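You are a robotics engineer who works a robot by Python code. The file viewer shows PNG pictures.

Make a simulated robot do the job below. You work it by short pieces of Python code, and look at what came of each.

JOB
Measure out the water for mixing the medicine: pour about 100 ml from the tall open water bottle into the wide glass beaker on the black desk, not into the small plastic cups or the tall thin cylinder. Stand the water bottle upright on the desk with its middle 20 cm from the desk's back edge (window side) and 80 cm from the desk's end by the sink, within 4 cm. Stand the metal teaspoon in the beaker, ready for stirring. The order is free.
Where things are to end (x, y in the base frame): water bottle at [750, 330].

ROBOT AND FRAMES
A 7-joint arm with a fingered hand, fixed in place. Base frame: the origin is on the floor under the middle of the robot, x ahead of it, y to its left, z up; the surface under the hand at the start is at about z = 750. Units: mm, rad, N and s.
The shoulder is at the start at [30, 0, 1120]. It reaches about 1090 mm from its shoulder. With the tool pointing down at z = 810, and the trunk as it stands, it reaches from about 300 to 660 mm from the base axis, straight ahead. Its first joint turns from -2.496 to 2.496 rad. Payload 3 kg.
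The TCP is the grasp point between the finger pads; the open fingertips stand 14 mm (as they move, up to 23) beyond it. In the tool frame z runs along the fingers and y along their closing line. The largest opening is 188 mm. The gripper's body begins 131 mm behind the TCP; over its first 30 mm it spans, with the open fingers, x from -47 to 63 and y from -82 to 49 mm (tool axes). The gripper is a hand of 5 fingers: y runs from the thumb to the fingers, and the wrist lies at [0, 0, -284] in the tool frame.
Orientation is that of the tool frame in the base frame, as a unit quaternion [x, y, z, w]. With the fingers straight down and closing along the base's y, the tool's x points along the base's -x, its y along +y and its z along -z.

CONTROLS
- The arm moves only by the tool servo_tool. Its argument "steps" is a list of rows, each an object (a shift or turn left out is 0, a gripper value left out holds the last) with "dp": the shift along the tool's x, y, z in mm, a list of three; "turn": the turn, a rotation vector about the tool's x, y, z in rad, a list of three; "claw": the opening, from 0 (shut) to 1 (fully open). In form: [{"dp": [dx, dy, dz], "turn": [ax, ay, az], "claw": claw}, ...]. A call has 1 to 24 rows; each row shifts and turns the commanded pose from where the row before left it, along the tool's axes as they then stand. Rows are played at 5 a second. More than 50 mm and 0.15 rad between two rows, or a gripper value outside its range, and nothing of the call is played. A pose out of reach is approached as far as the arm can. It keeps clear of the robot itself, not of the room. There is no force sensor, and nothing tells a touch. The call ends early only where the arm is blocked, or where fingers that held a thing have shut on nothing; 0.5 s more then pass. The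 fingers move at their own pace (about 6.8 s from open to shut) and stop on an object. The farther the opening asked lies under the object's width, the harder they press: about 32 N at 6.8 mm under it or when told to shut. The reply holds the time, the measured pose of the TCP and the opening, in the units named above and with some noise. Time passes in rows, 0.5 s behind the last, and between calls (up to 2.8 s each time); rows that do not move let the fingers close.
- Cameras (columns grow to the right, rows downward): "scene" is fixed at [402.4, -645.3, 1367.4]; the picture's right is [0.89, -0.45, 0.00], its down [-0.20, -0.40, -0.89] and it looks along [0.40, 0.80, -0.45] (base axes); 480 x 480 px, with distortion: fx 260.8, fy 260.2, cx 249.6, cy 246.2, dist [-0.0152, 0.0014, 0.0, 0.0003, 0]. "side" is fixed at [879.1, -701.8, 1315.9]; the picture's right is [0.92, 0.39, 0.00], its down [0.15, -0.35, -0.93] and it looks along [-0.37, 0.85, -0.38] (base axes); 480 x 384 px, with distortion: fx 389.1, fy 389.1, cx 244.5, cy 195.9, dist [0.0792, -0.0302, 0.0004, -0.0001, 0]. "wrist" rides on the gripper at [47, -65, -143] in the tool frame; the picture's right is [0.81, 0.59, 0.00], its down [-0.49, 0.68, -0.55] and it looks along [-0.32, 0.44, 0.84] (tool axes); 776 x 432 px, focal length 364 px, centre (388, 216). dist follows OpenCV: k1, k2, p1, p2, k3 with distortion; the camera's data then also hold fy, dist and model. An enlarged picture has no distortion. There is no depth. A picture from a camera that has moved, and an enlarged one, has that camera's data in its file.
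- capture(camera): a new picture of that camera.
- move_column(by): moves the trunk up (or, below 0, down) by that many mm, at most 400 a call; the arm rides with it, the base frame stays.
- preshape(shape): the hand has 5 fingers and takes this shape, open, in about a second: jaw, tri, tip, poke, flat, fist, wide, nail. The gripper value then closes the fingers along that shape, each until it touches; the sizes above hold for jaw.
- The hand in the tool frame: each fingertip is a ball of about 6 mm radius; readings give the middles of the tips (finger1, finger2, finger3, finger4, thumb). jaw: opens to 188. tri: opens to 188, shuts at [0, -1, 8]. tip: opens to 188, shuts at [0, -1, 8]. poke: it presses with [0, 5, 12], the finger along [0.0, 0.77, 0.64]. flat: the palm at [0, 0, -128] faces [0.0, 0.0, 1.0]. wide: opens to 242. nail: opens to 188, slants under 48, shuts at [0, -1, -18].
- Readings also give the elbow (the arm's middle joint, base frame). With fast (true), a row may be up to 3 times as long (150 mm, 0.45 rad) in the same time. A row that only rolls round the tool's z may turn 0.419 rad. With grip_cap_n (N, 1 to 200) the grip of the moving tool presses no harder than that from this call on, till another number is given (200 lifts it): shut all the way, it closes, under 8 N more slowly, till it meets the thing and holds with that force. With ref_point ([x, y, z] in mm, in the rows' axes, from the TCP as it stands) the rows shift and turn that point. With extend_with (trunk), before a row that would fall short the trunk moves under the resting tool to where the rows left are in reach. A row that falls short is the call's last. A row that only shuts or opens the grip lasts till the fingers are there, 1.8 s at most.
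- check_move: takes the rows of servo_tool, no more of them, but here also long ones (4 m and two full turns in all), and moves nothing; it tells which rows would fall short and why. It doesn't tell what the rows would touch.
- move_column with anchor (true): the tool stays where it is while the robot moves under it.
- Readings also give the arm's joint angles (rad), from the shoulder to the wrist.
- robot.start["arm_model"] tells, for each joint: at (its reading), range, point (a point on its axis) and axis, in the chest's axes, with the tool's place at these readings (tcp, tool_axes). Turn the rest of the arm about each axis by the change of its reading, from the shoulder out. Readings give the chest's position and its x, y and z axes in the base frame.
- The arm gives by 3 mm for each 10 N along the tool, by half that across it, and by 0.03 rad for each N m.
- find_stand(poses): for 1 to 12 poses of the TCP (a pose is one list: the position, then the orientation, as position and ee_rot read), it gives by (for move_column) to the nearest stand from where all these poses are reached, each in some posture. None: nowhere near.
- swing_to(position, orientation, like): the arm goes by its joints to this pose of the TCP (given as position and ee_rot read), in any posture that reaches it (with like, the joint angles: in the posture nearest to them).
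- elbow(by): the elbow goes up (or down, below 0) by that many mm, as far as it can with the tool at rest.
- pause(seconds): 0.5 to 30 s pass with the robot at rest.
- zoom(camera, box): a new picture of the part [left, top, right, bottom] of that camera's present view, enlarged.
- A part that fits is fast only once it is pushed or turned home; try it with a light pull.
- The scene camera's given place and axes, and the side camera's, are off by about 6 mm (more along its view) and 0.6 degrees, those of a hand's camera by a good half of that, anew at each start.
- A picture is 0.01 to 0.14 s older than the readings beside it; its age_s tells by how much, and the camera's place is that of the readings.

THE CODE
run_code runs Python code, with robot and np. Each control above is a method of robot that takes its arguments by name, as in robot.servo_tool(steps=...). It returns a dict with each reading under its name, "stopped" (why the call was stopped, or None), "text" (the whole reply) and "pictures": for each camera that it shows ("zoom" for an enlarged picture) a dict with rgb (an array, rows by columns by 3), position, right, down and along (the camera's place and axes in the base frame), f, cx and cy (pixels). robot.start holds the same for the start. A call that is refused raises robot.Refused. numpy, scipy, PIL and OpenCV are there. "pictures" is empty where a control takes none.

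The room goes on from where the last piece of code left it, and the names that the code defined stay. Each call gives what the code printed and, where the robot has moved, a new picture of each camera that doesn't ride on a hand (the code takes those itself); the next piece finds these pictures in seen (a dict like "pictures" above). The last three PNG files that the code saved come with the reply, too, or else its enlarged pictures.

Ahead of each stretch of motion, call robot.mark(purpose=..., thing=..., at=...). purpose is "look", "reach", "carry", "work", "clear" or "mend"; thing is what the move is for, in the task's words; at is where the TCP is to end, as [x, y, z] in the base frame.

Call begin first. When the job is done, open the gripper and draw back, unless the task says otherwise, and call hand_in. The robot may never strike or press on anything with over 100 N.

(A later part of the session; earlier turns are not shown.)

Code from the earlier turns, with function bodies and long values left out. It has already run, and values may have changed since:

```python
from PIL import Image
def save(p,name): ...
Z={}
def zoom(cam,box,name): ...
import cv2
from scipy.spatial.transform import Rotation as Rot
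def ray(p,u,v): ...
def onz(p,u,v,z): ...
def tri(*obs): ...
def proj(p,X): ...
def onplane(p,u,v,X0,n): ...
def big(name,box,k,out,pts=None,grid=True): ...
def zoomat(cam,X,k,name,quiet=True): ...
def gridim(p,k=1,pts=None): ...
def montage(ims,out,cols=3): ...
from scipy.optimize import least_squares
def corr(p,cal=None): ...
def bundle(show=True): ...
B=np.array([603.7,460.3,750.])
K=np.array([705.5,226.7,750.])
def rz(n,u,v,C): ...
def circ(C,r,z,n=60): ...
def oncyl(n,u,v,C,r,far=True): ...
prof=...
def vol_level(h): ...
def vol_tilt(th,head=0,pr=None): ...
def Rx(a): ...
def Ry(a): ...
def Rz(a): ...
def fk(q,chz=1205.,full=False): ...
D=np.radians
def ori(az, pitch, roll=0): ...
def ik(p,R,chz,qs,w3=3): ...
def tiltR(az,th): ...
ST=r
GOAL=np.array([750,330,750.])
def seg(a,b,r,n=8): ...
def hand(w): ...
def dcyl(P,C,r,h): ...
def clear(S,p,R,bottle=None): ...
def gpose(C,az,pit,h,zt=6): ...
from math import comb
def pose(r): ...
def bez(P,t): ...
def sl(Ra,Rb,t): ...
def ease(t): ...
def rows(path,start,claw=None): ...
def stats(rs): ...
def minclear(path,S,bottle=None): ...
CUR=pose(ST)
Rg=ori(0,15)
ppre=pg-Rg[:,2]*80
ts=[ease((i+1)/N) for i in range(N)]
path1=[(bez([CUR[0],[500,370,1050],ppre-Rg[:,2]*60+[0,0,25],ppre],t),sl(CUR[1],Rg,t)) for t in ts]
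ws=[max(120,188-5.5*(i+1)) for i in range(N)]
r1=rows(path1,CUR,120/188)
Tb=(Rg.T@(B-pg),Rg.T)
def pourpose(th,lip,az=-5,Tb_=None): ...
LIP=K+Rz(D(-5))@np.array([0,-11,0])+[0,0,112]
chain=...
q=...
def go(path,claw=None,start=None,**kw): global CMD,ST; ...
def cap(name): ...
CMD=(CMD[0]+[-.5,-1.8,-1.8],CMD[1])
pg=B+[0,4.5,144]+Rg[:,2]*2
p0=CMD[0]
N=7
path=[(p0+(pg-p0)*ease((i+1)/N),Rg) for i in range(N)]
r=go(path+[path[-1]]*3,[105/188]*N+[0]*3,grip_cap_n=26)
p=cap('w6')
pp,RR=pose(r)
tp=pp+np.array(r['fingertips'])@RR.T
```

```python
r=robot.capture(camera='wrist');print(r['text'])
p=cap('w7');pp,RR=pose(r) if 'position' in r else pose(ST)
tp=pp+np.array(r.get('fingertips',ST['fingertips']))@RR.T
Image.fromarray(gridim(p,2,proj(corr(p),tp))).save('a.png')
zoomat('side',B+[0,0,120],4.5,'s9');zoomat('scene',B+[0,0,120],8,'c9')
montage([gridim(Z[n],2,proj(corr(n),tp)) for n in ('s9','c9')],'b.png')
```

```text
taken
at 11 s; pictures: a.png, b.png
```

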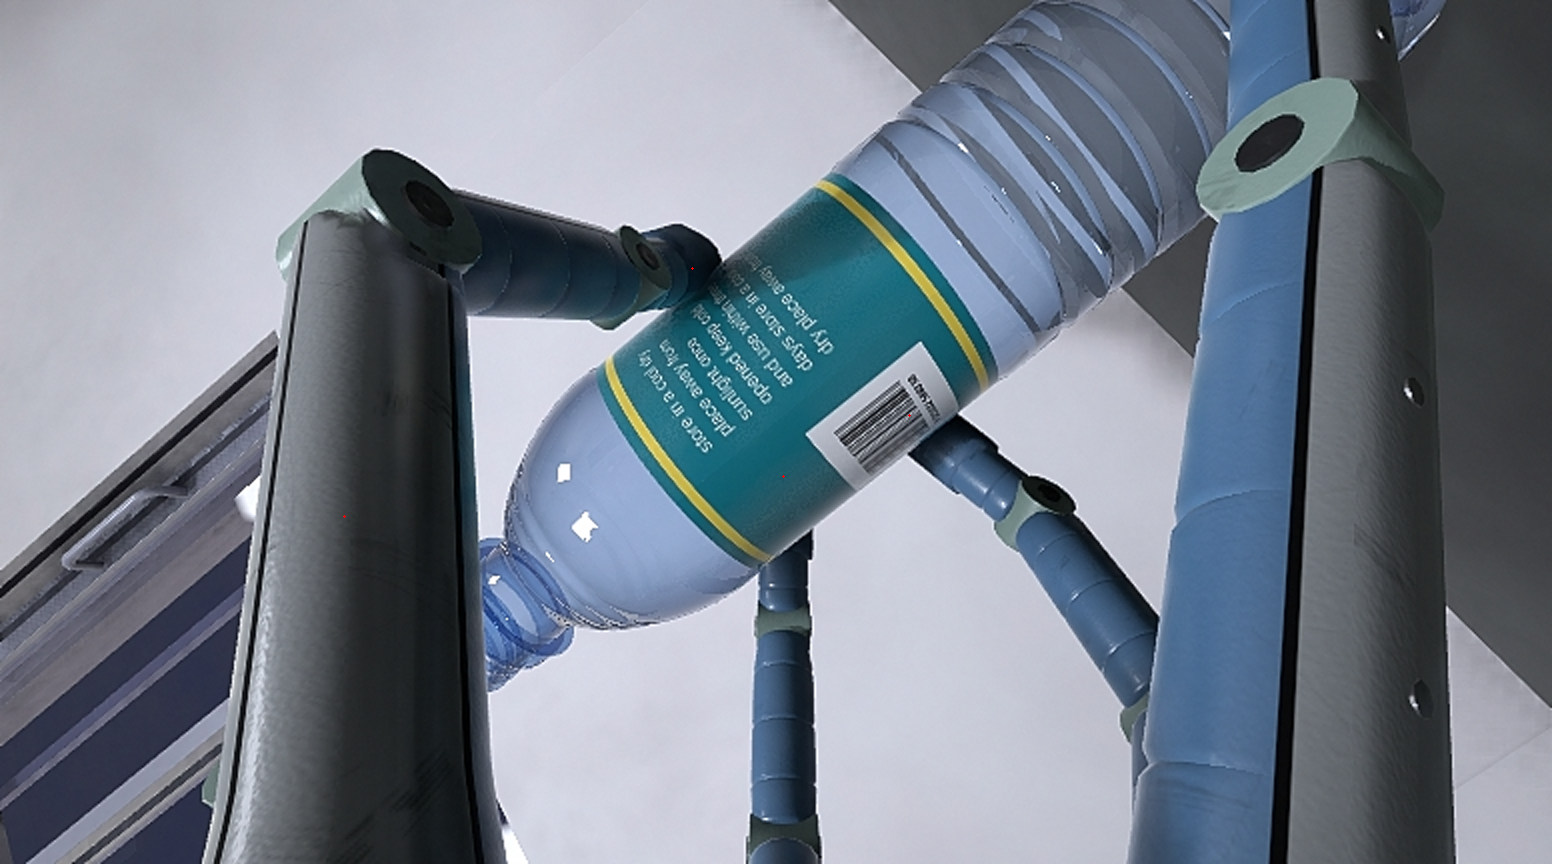

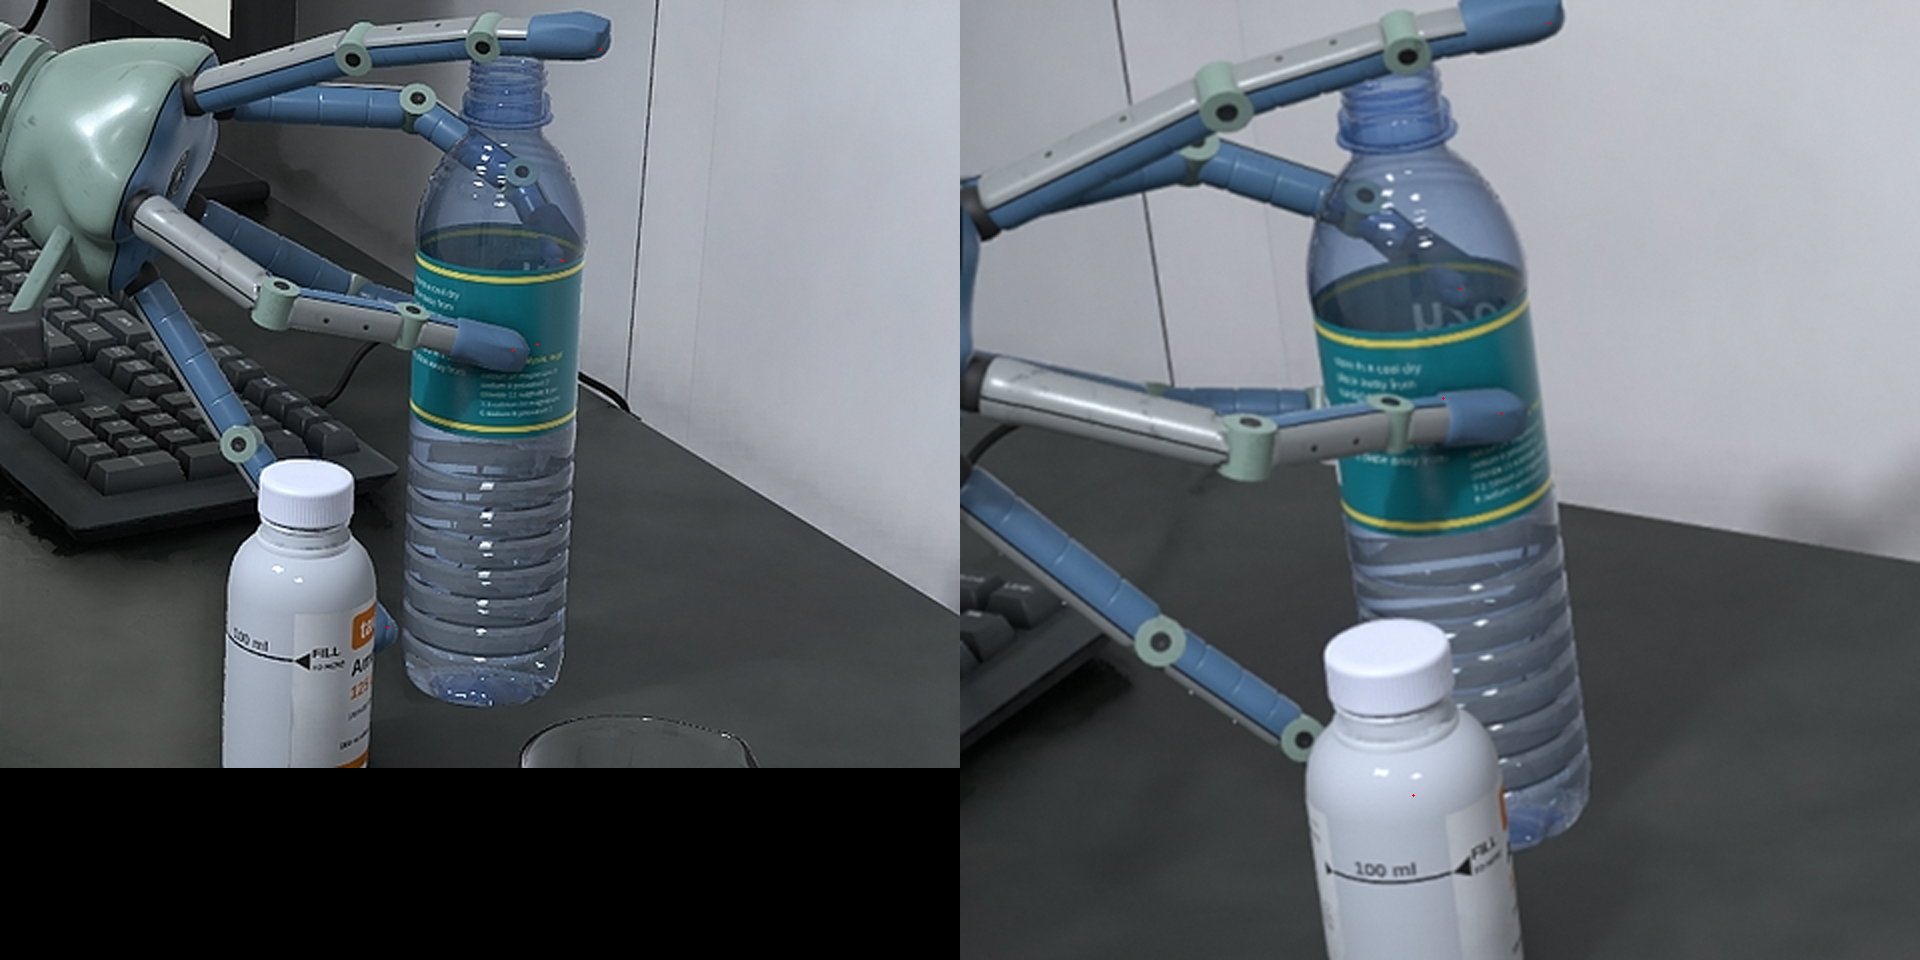

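```python
def yellow(p):
    h=cv2.cvtColor(np.ascontiguousarray(p['rgb']),cv2.COLOR_RGB2HSV)
    m=(h[...,0]>20)&(h[...,0]<42)&(h[...,1]>90)&(h[...,2]>80)
    v,u=np.nonzero(m);return np.stack([u,v],1).astype(float)
def rays(p,UV):
    q=corr(p);d=q['along']+((UV[:,:1]-q['cx'])/q['f'])*q['right']+((UV[:,1:]-q['cy'])/q['f'])*q['down']
    return q['position'],d/np.linalg.norm(d,axis=1)[:,None]
for n in ('s2','c4','w1','w4','w5','s6','c6'):
    hs=np.array([oncyl(n,u,v,B,29.7,False)[2]-750 for u,v in yellow(Z[n])])
    print(n,np.median(hs[abs(hs-109)<6]),np.median(hs[abs(hs-168)<6]))
from scipy.spatial import cKDTree
HR=[108.7,167.0]
def ring(base,ax,h,r,n=60):
    e1=np.cross(ax,[1,0,0]);e1/=np.linalg.norm(e1);e2=np.cross(ax,e1);a=np.linspace(0,2*np.pi,n,endpoint=False)
    return base+ax*h+r*(np.cos(a)[:,None]*e1+np.sin(a)[:,None]*e2)
def fitbottle(names,base,ax,gate=9,extra=()):
    data=[]
    for n in names:
        UV=yellow(Z[n])
        if len(UV)==0: continue
        o,d=rays(Z[n],UV);data.append((o,d))
    def dist(o,d,base,ax):
        best=[]
        for h in HR:
            P=ring(base,ax,h,29.7,360)-o;L=np.linalg.norm(P,axis=1);U=P/L[:,None]
            i=np.argmax(d@U.T,1);T=U[(i+1)%360]-U[i-1];Nn=np.cross(U[i],T);Nn/=np.linalg.norm(Nn,axis=1)[:,None]
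            s=(d*Nn).sum(1)*L[i];f=np.linalg.norm(d-U[i],axis=1)*L[i]
            best.append(np.where(f>1,f*np.sign(s),s))
        b=np.array(best);return b[np.abs(b).argmin(0),np.arange(b.shape[1])]
    for g in (gate,3):
        dd=[]
        for o,d in data:
            k=d[np.abs(dist(o,d,base,ax))<g]
            if len(k)>10: dd.append((o,k[np.linspace(0,len(k)-1,min(len(k),400)).astype(int)]))
        e1=np.cross(ax,[1,0,0]);e1/=np.linalg.norm(e1);e2=np.cross(ax,e1);c0=base+ax*138
        def un(x):
            a=ax+e1*x[3]*.01+e2*x[4]*.01;a/=np.linalg.norm(a);return c0+x[:3]-a*138,a
        def res(x):
            b,a=un(x);r=[dist(o,d,b,a) for o,d in dd]
            for n,u,v,h in extra:
                o,d=ray(corr(n),u,v);r.append(np.tile(np.cross(b+a*h-o,d),40))
            return np.concatenate(r)
        s=least_squares(res,np.zeros(5),loss='soft_l1',f_scale=1.0,diff_step=None,x_scale=1.0)
        base,ax=un(s.x)
    return base,ax,round(float(np.sqrt(np.mean(s.fun**2))),2),[len(d) for o,d in dd]
UP=np.array([0,0,1.])
print('before',fitbottle(['s2','c4','w1'],B,UP),fitbottle(['w5'],B,UP))
print('now',fitbottle(['s9','c9'],B,UP),fitbottle(['w7'],B,UP))
b,a,*_=fitbottle(['s9','c9','w7'],B,UP);print(b,a,_)
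pp,RR=pose(ST);print('in tool',RR.T@(b+a*144-pp),RR.T@a)
for t in ST['fingertips']:
    v=pp+RR@np.array(t)-b;print(v@a,v-a*(v@a),np.linalg.norm(v-a*(v@a)))
```

```text
s2 111.61416399090956 166.60525443564302
c4 111.63510678715579 166.70412878633425
w1 114.01575382613362 169.01313444333277
w4 114.30791564678225 169.31154107324073
w5 111.32401592109932 167.0709693145855
s6 111.56190950149471 166.5370220877653
c6 111.62191507538853 166.71449718369263
before (array([597.387, 476.47 , 752.703]), array([ 0.033, -0.09 ,  0.995]), 0.74, [326, 227, 192]) (array([615.556, 464.24 , 751.925]), array([-0.037, -0.012,  0.999]), 0.38, [388])
now (array([602.178, 478.635, 753.858]), array([-0.018, -0.103,  0.995]), 0.59, [236, 400]) (array([609.951, 465.032, 751.342]), array([-0.022,  0.002,  1.   ]), 0.45, [400])
[610.894 478.916 754.089] [-0.063 -0.102  0.993] [0.92, [236, 400, 400]]
in tool [-1.858 -2.817 -4.873] [-0.943 -0.101 -0.317]
34.61979395367757 [-34.045 -46.132  -6.905] 57.74819617820076
117.48292651495532 [ 4.754 25.747  2.955] 26.348787306215463
151.41184489475648 [14.904 25.377  3.557] 29.64362680652817
250.1916971418494 [ 41.625 -23.235   0.23 ] 47.671420083279266
141.63690953438837 [ 10.882 -31.503  -2.562] 33.42818145355432
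at 11 s; pictures: none, as the robot has not moved
```

```python
HR=[111.6,166.7]
print('before',fitbottle(['s2','c4'],B,UP),fitbottle(['w5'],B,UP))
print('now',fitbottle(['s9','c9'],B,UP),fitbottle(['w7'],B,UP))
b,a,*_=fitbottle(['s9','c9','w7'],B,UP);print(b,a,_)
pp,RR=pose(ST);print('in tool',RR.T@(b+a*144-pp),RR.T@a)
for t in ST['fingertips']:
    v=pp+RR@np.array(t)-b;print(v@a,v-a*(v@a),np.linalg.norm(v-a*(v@a)))
def bpts(b,a,n=24): return np.vstack([ring(b,a,h,r,n) for h,r in ((5,28),(111.6,29.7),(166.7,29.7),(217,16.2),(236,12.7))])
Image.fromarray(gridim(Z['w7'],1.5,proj(corr('w7'),bpts(b,a)))).save('a.png')
montage([gridim(Z[n],1.5,proj(corr(n),bpts(b,a))) for n in ('s9','c9')],'b.png')
```

```text
before (array([603.231, 461.077, 749.865]), array([ 0.003, -0.002,  1.   ]), 0.43, [326, 227]) (array([601.423, 460.535, 750.32 ]), array([-0.004, -0.   ,  1.   ]), 0.36, [388])
now (array([601.88 , 461.653, 749.968]), array([-0.013,  0.005,  1.   ]), 0.43, [236, 400]) (array([603.647, 462.523, 749.917]), array([-0.024,  0.001,  1.   ]), 0.44, [400])
[602.486 461.904 749.706] [-0.016  0.007  1.   ] [0.43, [236, 400, 400]]
in tool [ 1.831 -4.086 -5.654] [-0.962  0.009 -0.274]
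32.06220147507803 [-27.29  -32.887  -0.21 ] 42.735604977657665
124.0740760527304 [ 7.799 29.867 -0.083] 30.86815797099085
158.1987052721072 [16.373 25.784  0.084] 30.5432952755425
252.18291418856185 [ 38.418 -33.596   0.852] 51.04321556051079
142.04251029215484 [ 12.703 -29.982   0.413] 32.56505990144638
at 11 s; pictures: a.png, b.png
```

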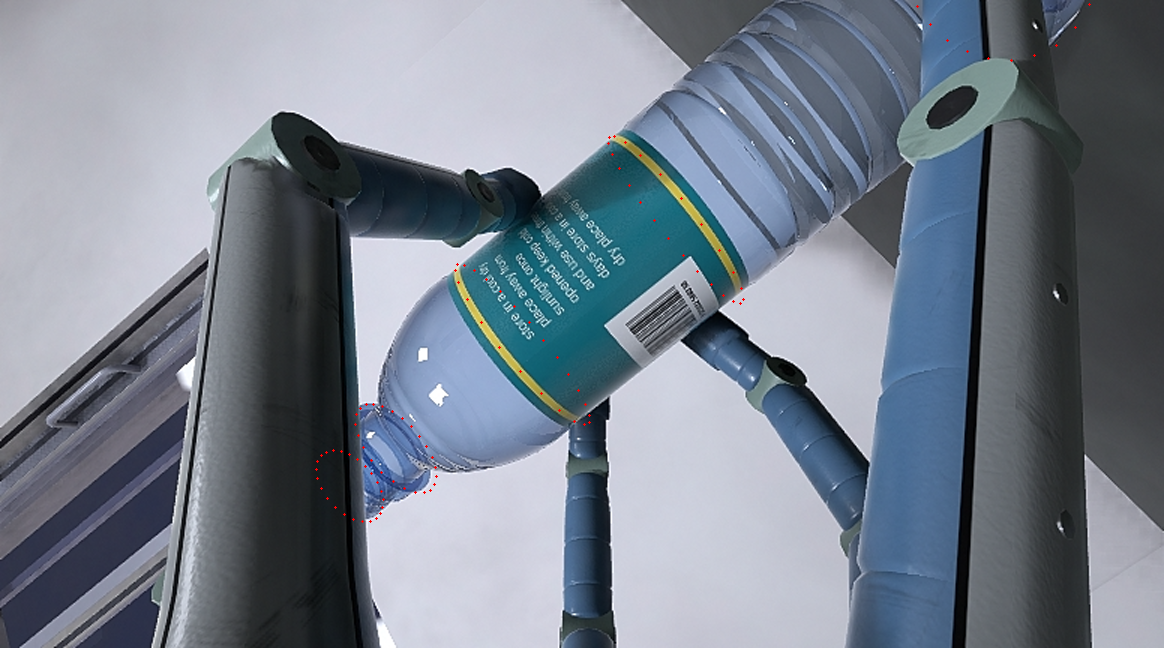

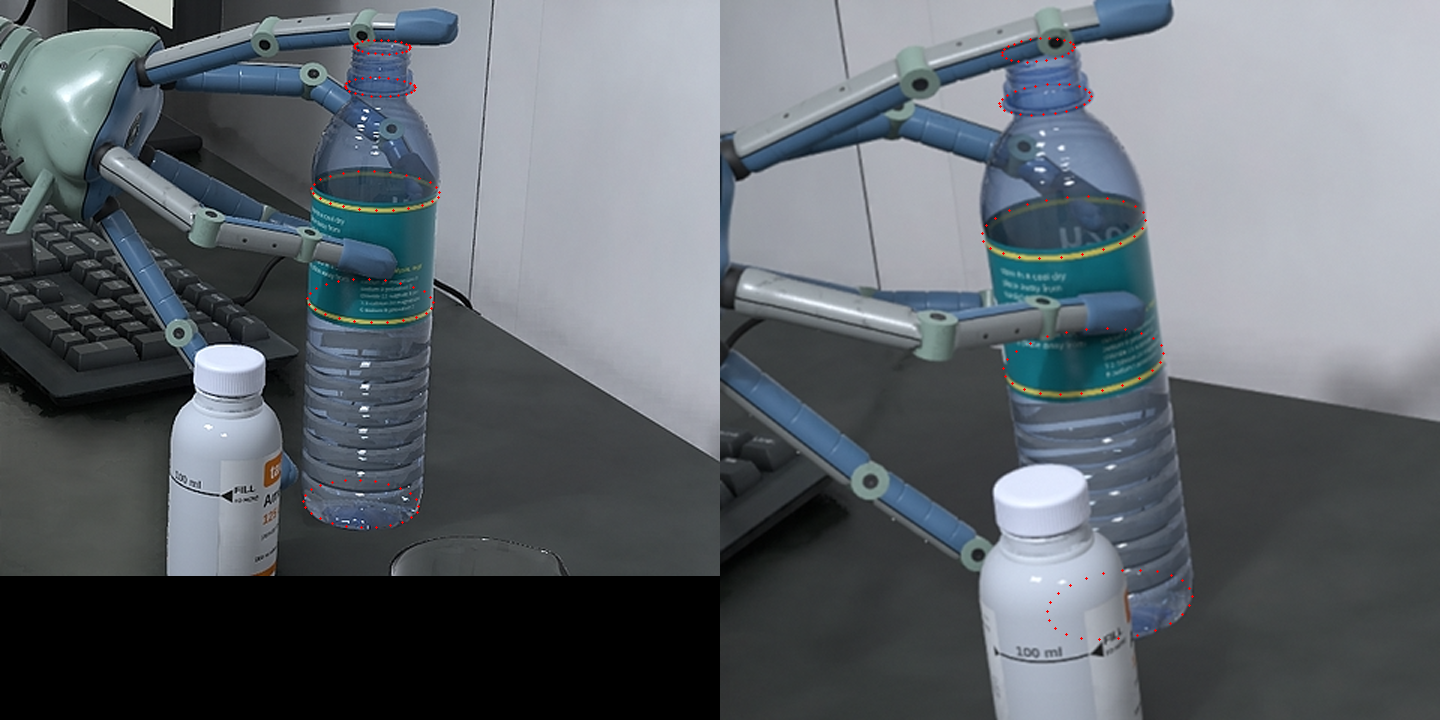

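```python
def inhand(b,a,pp,RR):
    az=RR.T@a;ay=np.array([0,1,0.])-az*az[1];ay/=np.linalg.norm(ay);return RR.T@(b-pp),np.stack([np.cross(ay,az),ay,az],1)
Tb=inhand(b,a,pp,RR);Tb0=Tb;print(Tb)
def bottleS(Tb):
    S=[]
    for h in list(np.arange(0,237,6))+[217,236]:
        r=np.interp(h,[0,5,14,179,189,197,205,211,215,217,219,236],[25,28,29.7,29.5,27,23.5,18.5,13.2,13.2,16.3,13.5,13.2])
        for P in ring(np.zeros(3),UP,h,r,12): S.append(np.r_[Tb[0]+Tb[1]@P,0])
    return np.array(S)
N=24
pe,Re=pourpose(70,LIP+[0,0,40]);p0=CMD[0]
ctrl=[p0,p0+[0,0,150],p0+[30,-20,200],[690,250,1070],[688,150,1010],pe]
tt=np.linspace(0,1,400);PP=np.array([bez(ctrl,t) for t in tt]);ss=np.r_[0,np.cumsum(np.linalg.norm(np.diff(PP,axis=0),axis=1))]
def trap(t,a=.2,b=.3):
    x=np.linspace(0,1,500);v=np.minimum(1,np.minimum(x/a,(1-x)/b));s=np.cumsum(v);return np.interp(t,x,s/s[-1])
path=[]
for i in range(N):
    t=(i+1)/N;u=np.interp(trap(t)*ss[-1],ss,tt)
    path.append((bez(ctrl,u),sl(CMD[1],Re,trap(np.clip((t-.25)/.75,0,1),.35,.3))))
print(stats(rows(path,CMD)),minclear(path[2:],bottleS(Tb)),minclear(path,hand(60)))
print(np.array([p for p,R in path]).round())
for th in (78,83,88,92): print(th,clear(bottleS(Tb),*pourpose(th,LIP)),clear(hand(60),*pourpose(th,LIP)))
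```

```text
(array([140.334,  -5.321,  33.733]), array([[-0.274,  0.008, -0.962],
       [ 0.   ,  1.   ,  0.009],
       [ 0.962,  0.002, -0.274]]))
(24, np.float64(30.4), np.float64(0.1)) {'desk': 27.8, 'med': 46.9, 'cap': 140.2, 'beaker': 30.1, 'kbd': 143.5, 'wall': 171.9} {'desk': 10.0, 'med': 18.8, 'cap': 94.3, 'beaker': 15.8, 'kbd': 124.0, 'wall': 150.5}
[[ 606.  465.  897.]
 [ 606.  465.  906.]
 [ 606.  464.  922.]
 [ 607.  463.  945.]
 [ 610.  459.  973.]
 [ 616.  450. 1001.]
 [ 623.  433. 1025.]
 [ 633.  410. 1042.]
 [ 642.  382. 1051.]
 [ 651.  353. 1053.]
 [ 659.  324. 1051.]
 [ 667.  295. 1046.]
 [ 673.  266. 1037.]
 [ 679.  239. 1025.]
 [ 684.  213. 1010.]
 [ 688.  189.  992.]
 [ 692.  168.  970.]
 [ 695.  152.  948.]
 [ 697.  142.  928.]
 [ 699.  135.  910.]
 [ 701.  131.  896.]
 [ 702.  128.  886.]
 [ 702.  127.  880.]
 [ 703.  127.  878.]]
78 {'desk': 48.3, 'med': 171.6, 'cap': 130.6, 'beaker': 5.9, 'kbd': 418.9, 'wall': 293.7} {'desk': 45.1, 'med': 104.8, 'cap': 65.9, 'beaker': 18.7, 'kbd': 256.1, 'wall': 249.8}
83 {'desk': 67.5, 'med': 171.3, 'cap': 133.5, 'beaker': 8.4, 'kbd': 418.6, 'wall': 293.0} {'desk': 53.6, 'med': 104.7, 'cap': 69.5, 'beaker': 21.5, 'kbd': 256.0, 'wall': 245.8}
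88 {'desk': 86.7, 'med': 170.9, 'cap': 135.6, 'beaker': 11.0, 'kbd': 418.3, 'wall': 292.2} {'desk': 62.5, 'med': 104.6, 'cap': 72.8, 'beaker': 24.2, 'kbd': 255.8, 'wall': 242.0}
92 {'desk': 96.7, 'med': 170.4, 'cap': 135.6, 'beaker': 13.2, 'kbd': 418.1, 'wall': 291.5} {'desk': 66.1, 'med': 104.3, 'cap': 75.4, 'beaker': 26.1, 'kbd': 255.5, 'wall': 239.1}
at 11 s; pictures: none, as the robot has not moved
```

```python
robot.mark(purpose='carry',thing='water bottle',at=[float(x) for x in pe])
r=go(path,0,grip_cap_n=30)
cnt=[10]
def measure(show=True):
    global Tb
    n=cnt[0];cnt[0]+=1
    pp,RR=pose(ST);b=pp+RR@Tb[0];a=RR@Tb[1][:,2]
    w,s,c=f'w{n}',f's{n}',f'c{n}'
    cap(w);X=b+a*150
    zoomat('side',X-[0,0,25],3.5,s);zoomat('scene',X-[0,0,25],5.5,c)
    bw,aw,*_=fitbottle([w],b,a,14);print('wrist only',bw,aw,np.degrees(np.arccos(aw[2])),_)
    b,a,*_=fitbottle([w,s,c],bw,aw,6);Tb=inhand(b,a,pp,RR)
    dn=-UP+a*a[2];dn/=np.linalg.norm(dn)
    print('all',b,a,'tilt',np.degrees(np.arccos(a[2])),_,'lip',b+a*236+dn*12)
    print('in tool',RR.T@(b+a*144-pp),RR.T@a)
    if show:
        Image.fromarray(gridim(Z[w],1.5,proj(corr(w),bpts(b,a,12)))).save('a.png')
        montage([gridim(Z[k],1.5,proj(corr(k),bpts(b,a,12))) for k in (s,c)],'b.png')
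    return b,a
b,a=measure()
```

```text
clock: 16.6
position: [702.6, 127.2, 879.0]
ee_rot: [-0.313, 0.67, -0.477, 0.476]
width: 54.7
shape: tri
fingertips: [[104.1, -34.8, 5.0], [17.7, 25.9, 5.8], [-15.0, 21.8, 5.1], [-103.0, -34.3, 4.3], [-0.2, -32.5, 6.0]]
joint angles: [-0.199, 0.494, -0.389, 0.356, -1.784, 0.457, 0.157]
elbow: [336.2, 227.1, 1099.8]
joints allow a turn about the tool's z of: [2.967, -3.142]
trunk travel left (down, up): [-129.0, 361.0]
chest position: [0.0, 0.0, 1104.3]
chest axes: [[1.0, 0.0, -0.0002], [0.0, 1.0, 0.0], [0.0002, 0.0, 1.0]]
stopped None | err [-0.107  0.562  0.942] [ 0.001 -0.004 -0.002]
wrist only [682.562  -7.851 831.662] [0.093 0.931 0.353] 69.30778879355897 [0.43, [400]]
all [685.82   -5.358 826.552] [0.069 0.92  0.386] tilt 67.26378740989337 [0.5, [400, 17, 42]] lip [702.451 216.318 906.695]
in tool [ 1.424 -3.281 -6.659] [-0.958 -0.038 -0.285]
at 17 s; pictures: scene, side, a.png, b.png
```

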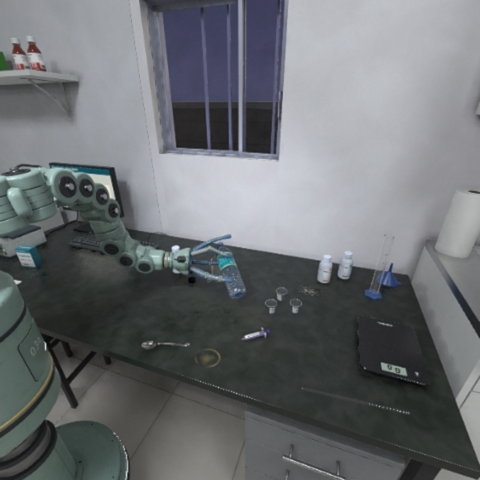

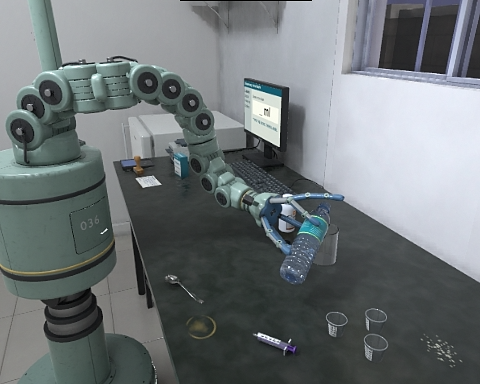

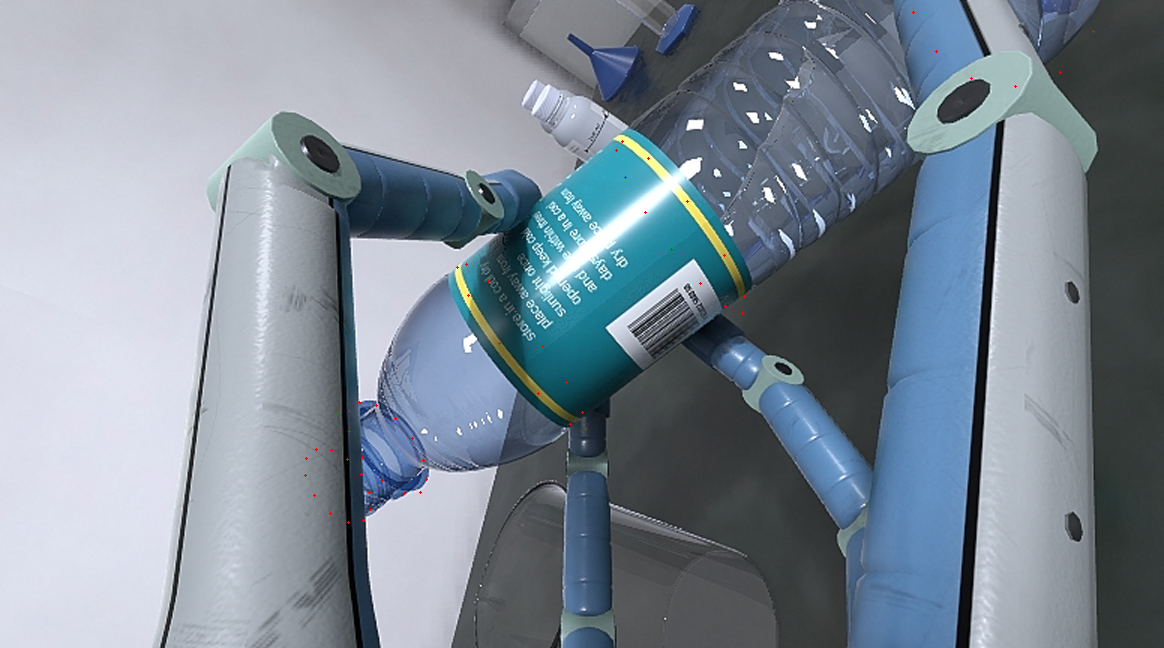

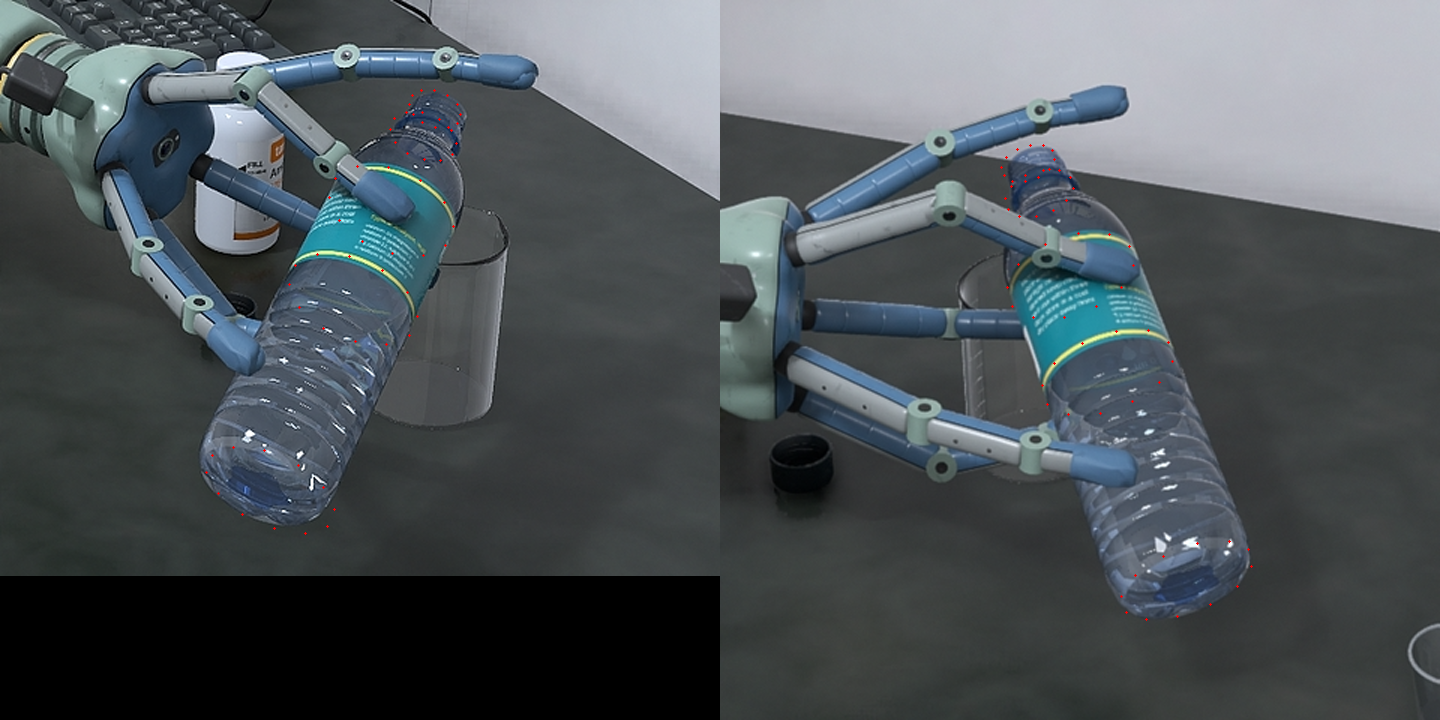

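```python
pp,RR=pose(ST)
b,a,*_=fitbottle(['w10'],pp+RR@Tb0[0],RR@Tb0[1][:,2]);Tb=inhand(b,a,pp,RR)
def vol_at(b,a,zl):
    z=np.arange(1,236,.25);r=np.interp(z,*prof.T);c=a[2];s=np.sqrt(1-c*c)
    x0=np.clip((b[2]+z*c-zl)/s/r,-1,1);return (r*r*(np.arccos(x0)-x0*np.sqrt(1-x0*x0))).sum()*.25/1e3
from scipy.optimize import brentq
def surf(b,a,V):
    zl=brentq(lambda z:vol_at(b,a,z)-V,700,1100);dn=-UP+a*a[2];s=np.linalg.norm(dn);dn/=s;e=np.cross(a,dn);P=[]
    for h in np.arange(2,236,3):
        r=np.interp(h,*prof.T);x=(b[2]+h*a[2]-zl)/s
        if abs(x)<r:
            for sg in (1,-1): P.append(b+a*h+dn*x+sg*e*np.sqrt(r*r-x*x))
    return zl,np.array(P)
zl,P=surf(b,a,315);print(zl)
zoomat('wrist',b+a*150,1.6,'wz')
montage([gridim(Z['wz'],1.5),gridim(Z['wz'],1.5,proj(corr('wz'),np.vstack([P,circ(K,35,844,30),circ(K,34,750,30)])))],'a.png',1)
```

```text
875.583183276091
at 17 s; pictures: a.png
```

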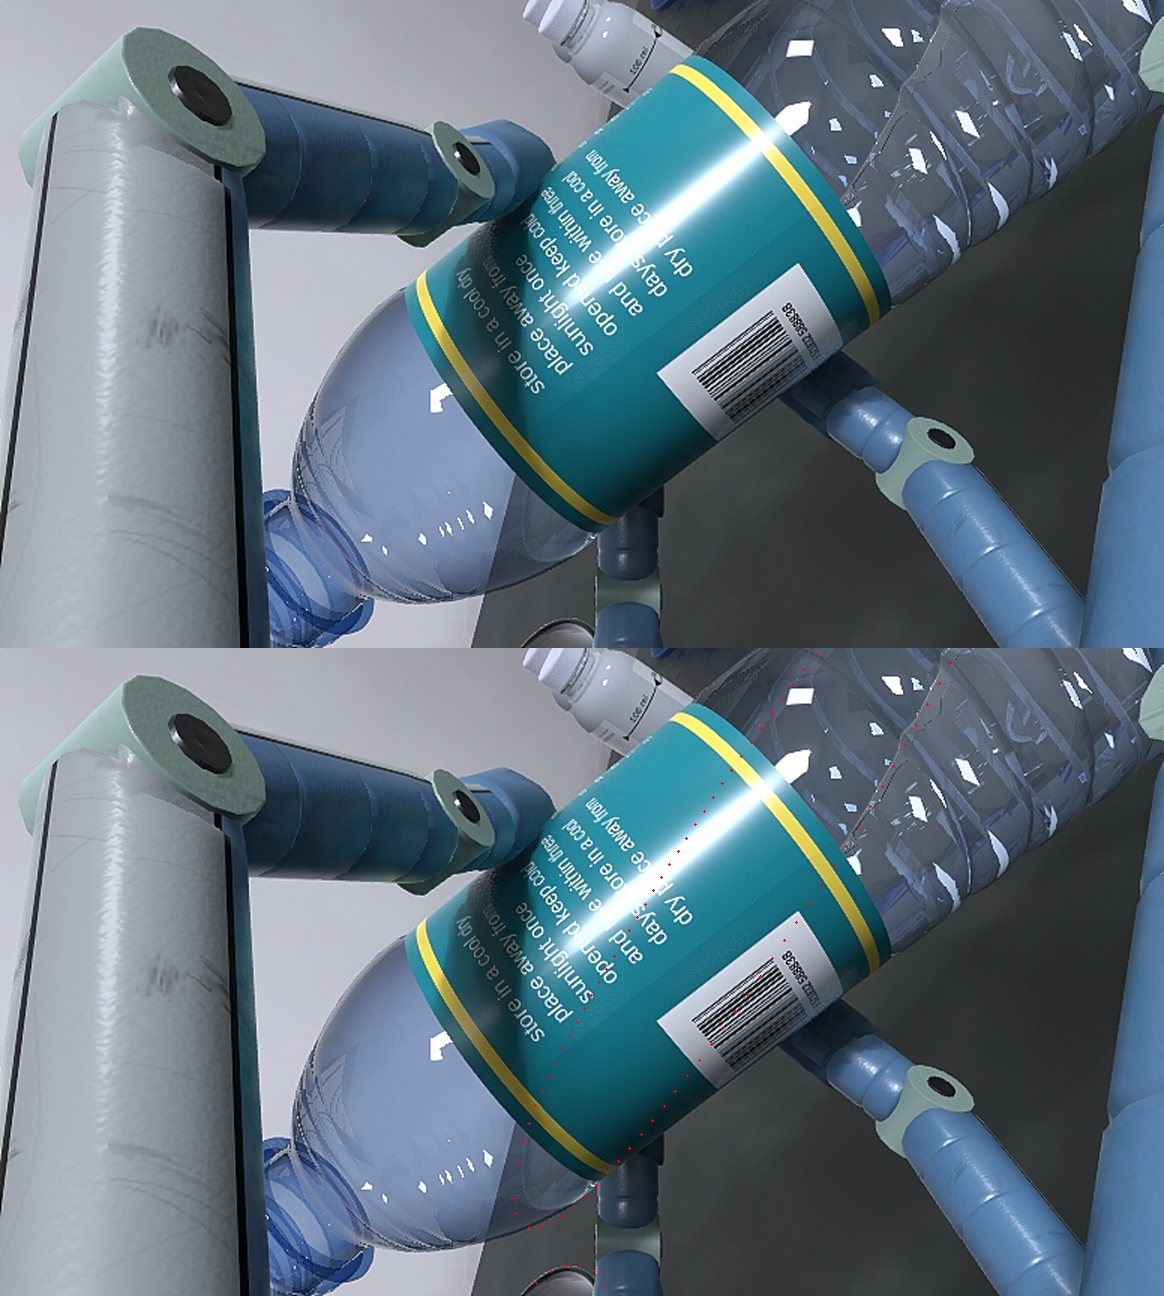

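```python
TbP=Tb
LIP=K+Rz(D(-5))@np.array([0,-11,0])+[0,0,115]
dn=-UP+a*a[2];dn/=np.linalg.norm(dn);lip0=b+a*236+dn*12-(pp-CMD[0]);th0=np.degrees(np.arccos(a[2]))
ths=[70,71.5,73.5,75.5,77.3,78.8,80,81,81.8,82.5,83.1,83.6,84,84.3,84.5]
path=[pourpose(th,lip0+(LIP-lip0)*ease((i+1)/9),Tb_=TbP) for i,th in enumerate(ths)]
print(stats(rows(path,CMD)),minclear(path,bottleS(TbP)),minclear(path,hand(50)))
robot.mark(purpose='work',thing='pour about 100 ml from the water bottle into the beaker',at=[float(x) for x in pourpose(87,LIP,Tb_=TbP)[0]])
r=go(path+[path[-1]]*3,0)
def lookpour(V=None):
    n=cnt[0];cnt[0]+=1;w,s=f'w{n}',f's{n}'
    pp,RR=pose(ST);cap(w);zoomat('side',K+[0,0,55],6,s)
    b,a,*_=fitbottle([w],pp+RR@TbP[0],RR@TbP[1][:,2]);dn=-UP+a*a[2];dn/=np.linalg.norm(dn);th=np.arccos(a[2])
    print(w,'tilt',np.degrees(th),'lip',b+a*236+dn*12,'holds',vol_tilt(th),_)
    Image.fromarray(gridim(Z[w],2)).save('a.png')
    pts=np.vstack([circ(K,32.5,750+.302*v,40) for v in (50,100)])
    montage([gridim(Z[s],2),gridim(Z[s],2,proj(corr(s),pts))],'b.png');return b,a
b,a=lookpour()
```

```text
(15, np.float64(3.6), np.float64(0.035)) {'desk': 57.7, 'med': 171.6, 'cap': 134.6, 'beaker': 10.1, 'kbd': 419.2, 'wall': 292.7} {'desk': 57.0, 'med': 107.3, 'cap': 71.4, 'beaker': 18.2, 'kbd': 259.1, 'wall': 244.5}
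clock: 20.3
position: [704.2, 123.2, 865.3]
ee_rot: [-0.383, 0.605, -0.553, 0.426]
width: 54.9
shape: tri
fingertips: [[104.1, -34.8, 5.0], [17.7, 25.9, 5.8], [-15.0, 21.8, 5.1], [-103.0, -34.3, 4.3], [-0.2, -32.5, 6.0]]
joint angles: [-0.216, 0.534, -0.342, 0.339, -1.883, 0.503, -0.096]
elbow: [339.5, 216.6, 1067.0]
joints allow a turn about the tool's z of: [3.316, -2.967]
trunk travel left (down, up): [-129.0, 361.0]
chest position: [0.0, 0.0, 1104.3]
chest axes: [[1.0, 0.0, -0.0002], [0.0, 1.0, 0.0], [0.0002, 0.0, 1.0]]
stopped None | err [ 1.142 -0.268  1.028] [0.002 0.    0.003]
w11 tilt 84.5651160198817 lip [702.866 217.363 866.171] holds 275.1458346876807 [0.44, [400]]
at 22 s; pictures: scene, side, a.png, b.png
```

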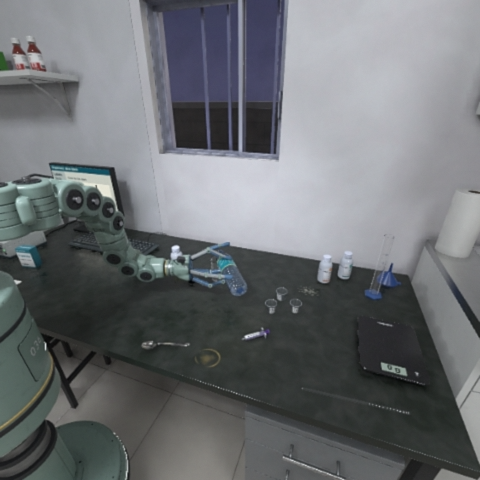

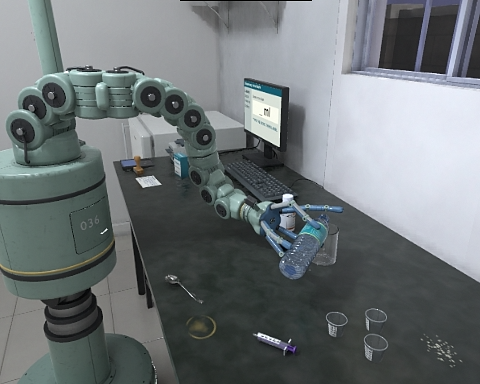

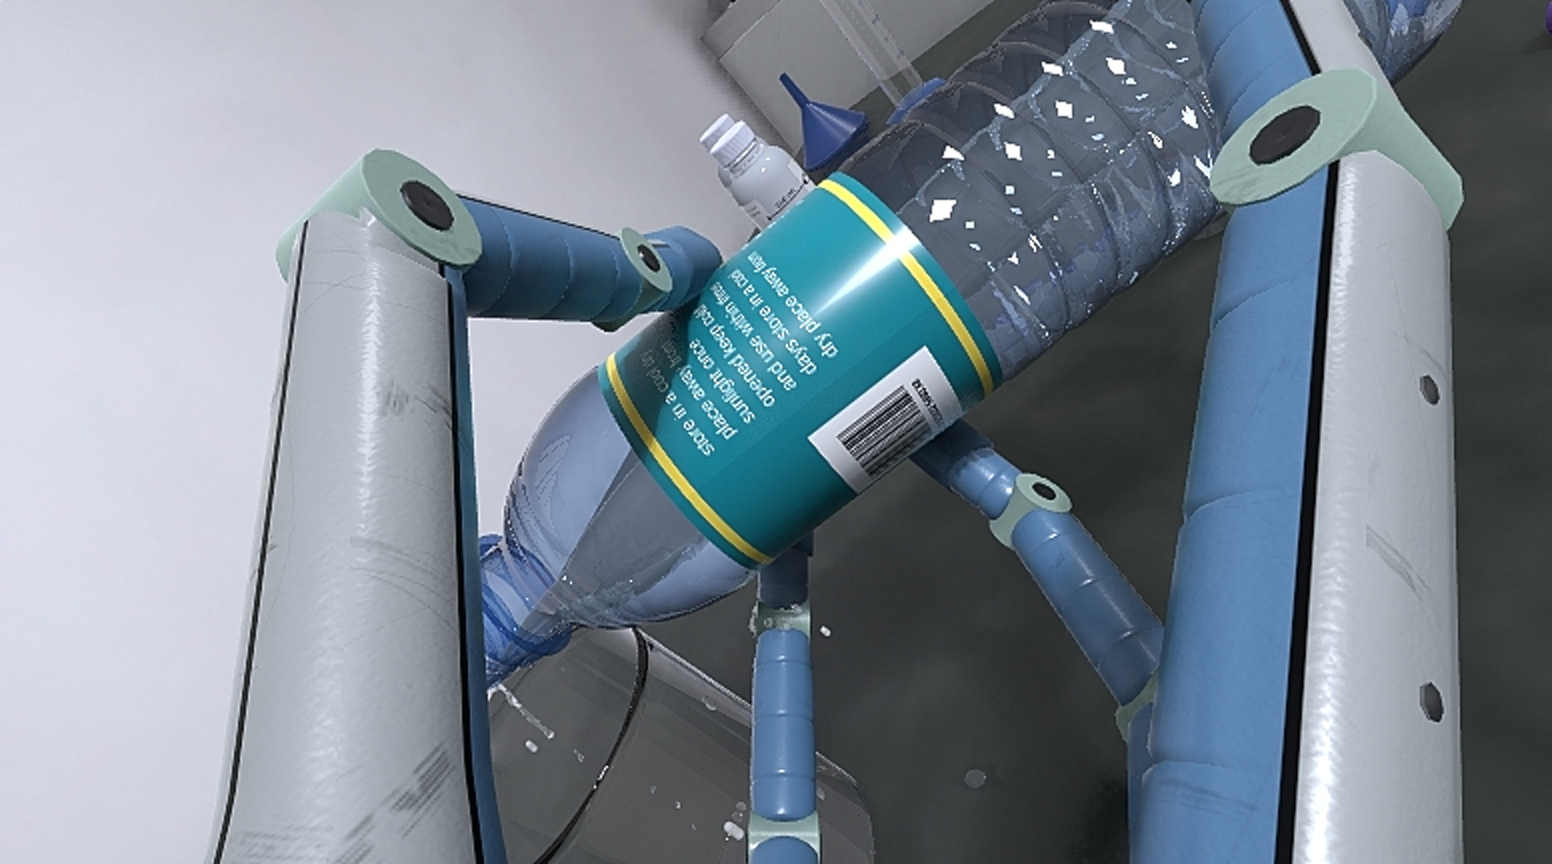

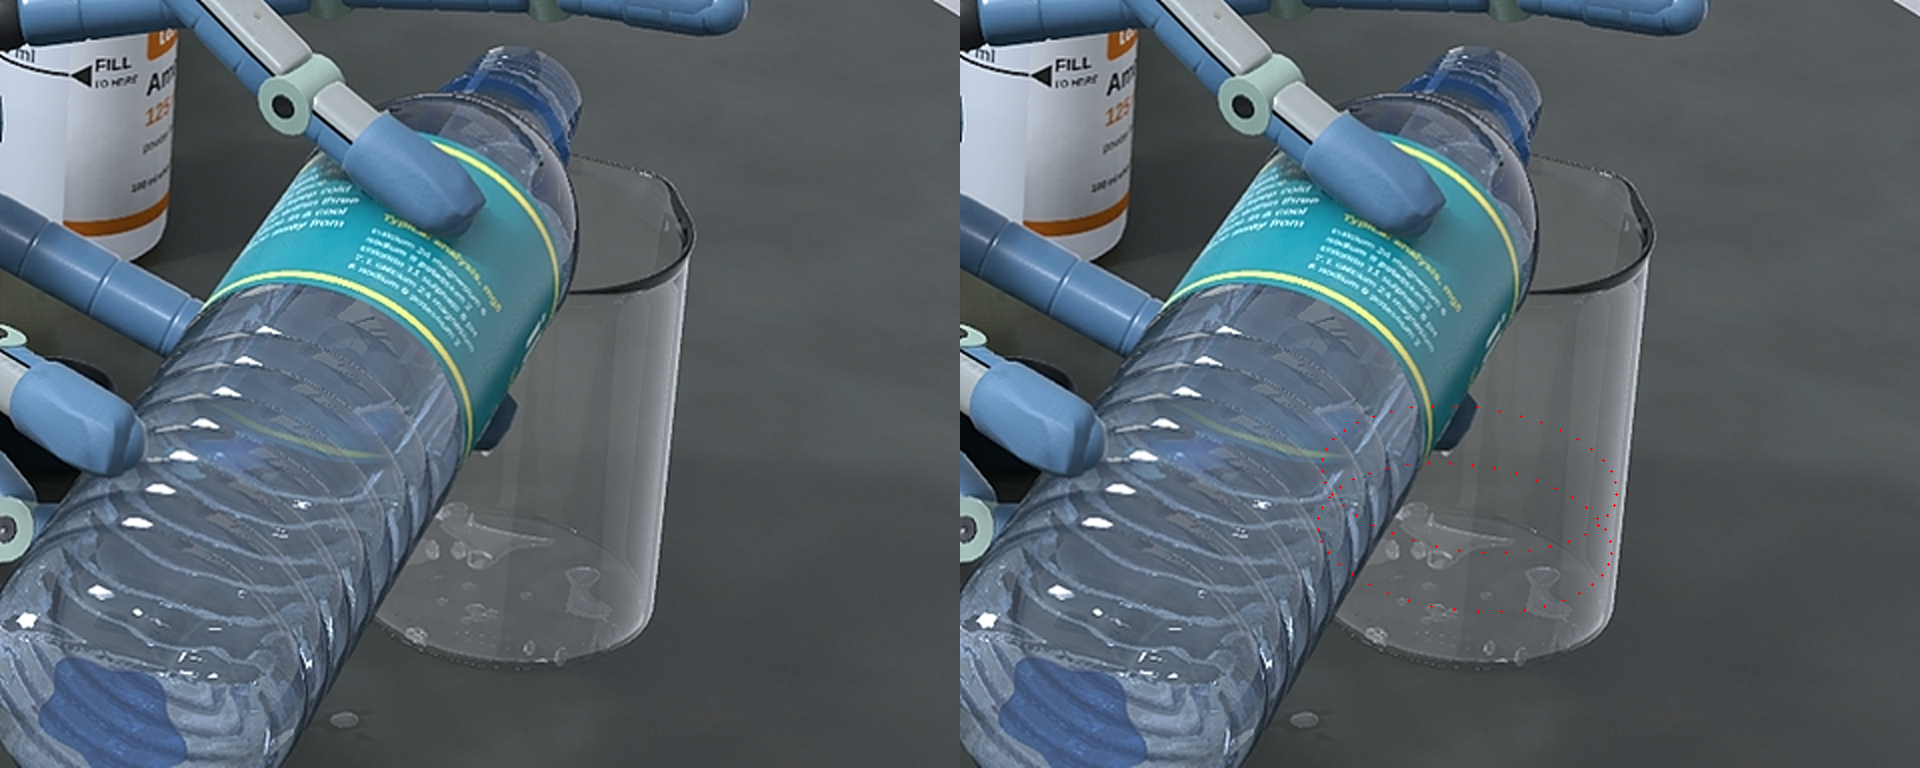

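```python
print(tri((corr('w11'),975/2,778/2),(corr('s11'),345/2,720/2)))
p=dict(robot.zoom(camera='wrist',box=[200,254,520,432])['pictures']['zoom']);p['cam']='wrist';Z['wz2']=p
zoomat('side',K+[0,-20,25],6,'sz2')
Image.fromarray(gridim(p,2)).save('a.png');Image.fromarray(gridim(Z['sz2'],2)).save('b.png')
```

```text
(array([686.295, 163.8  , 749.101]), [0.3, 0.3])
at 26 s; pictures: a.png, b.png
```

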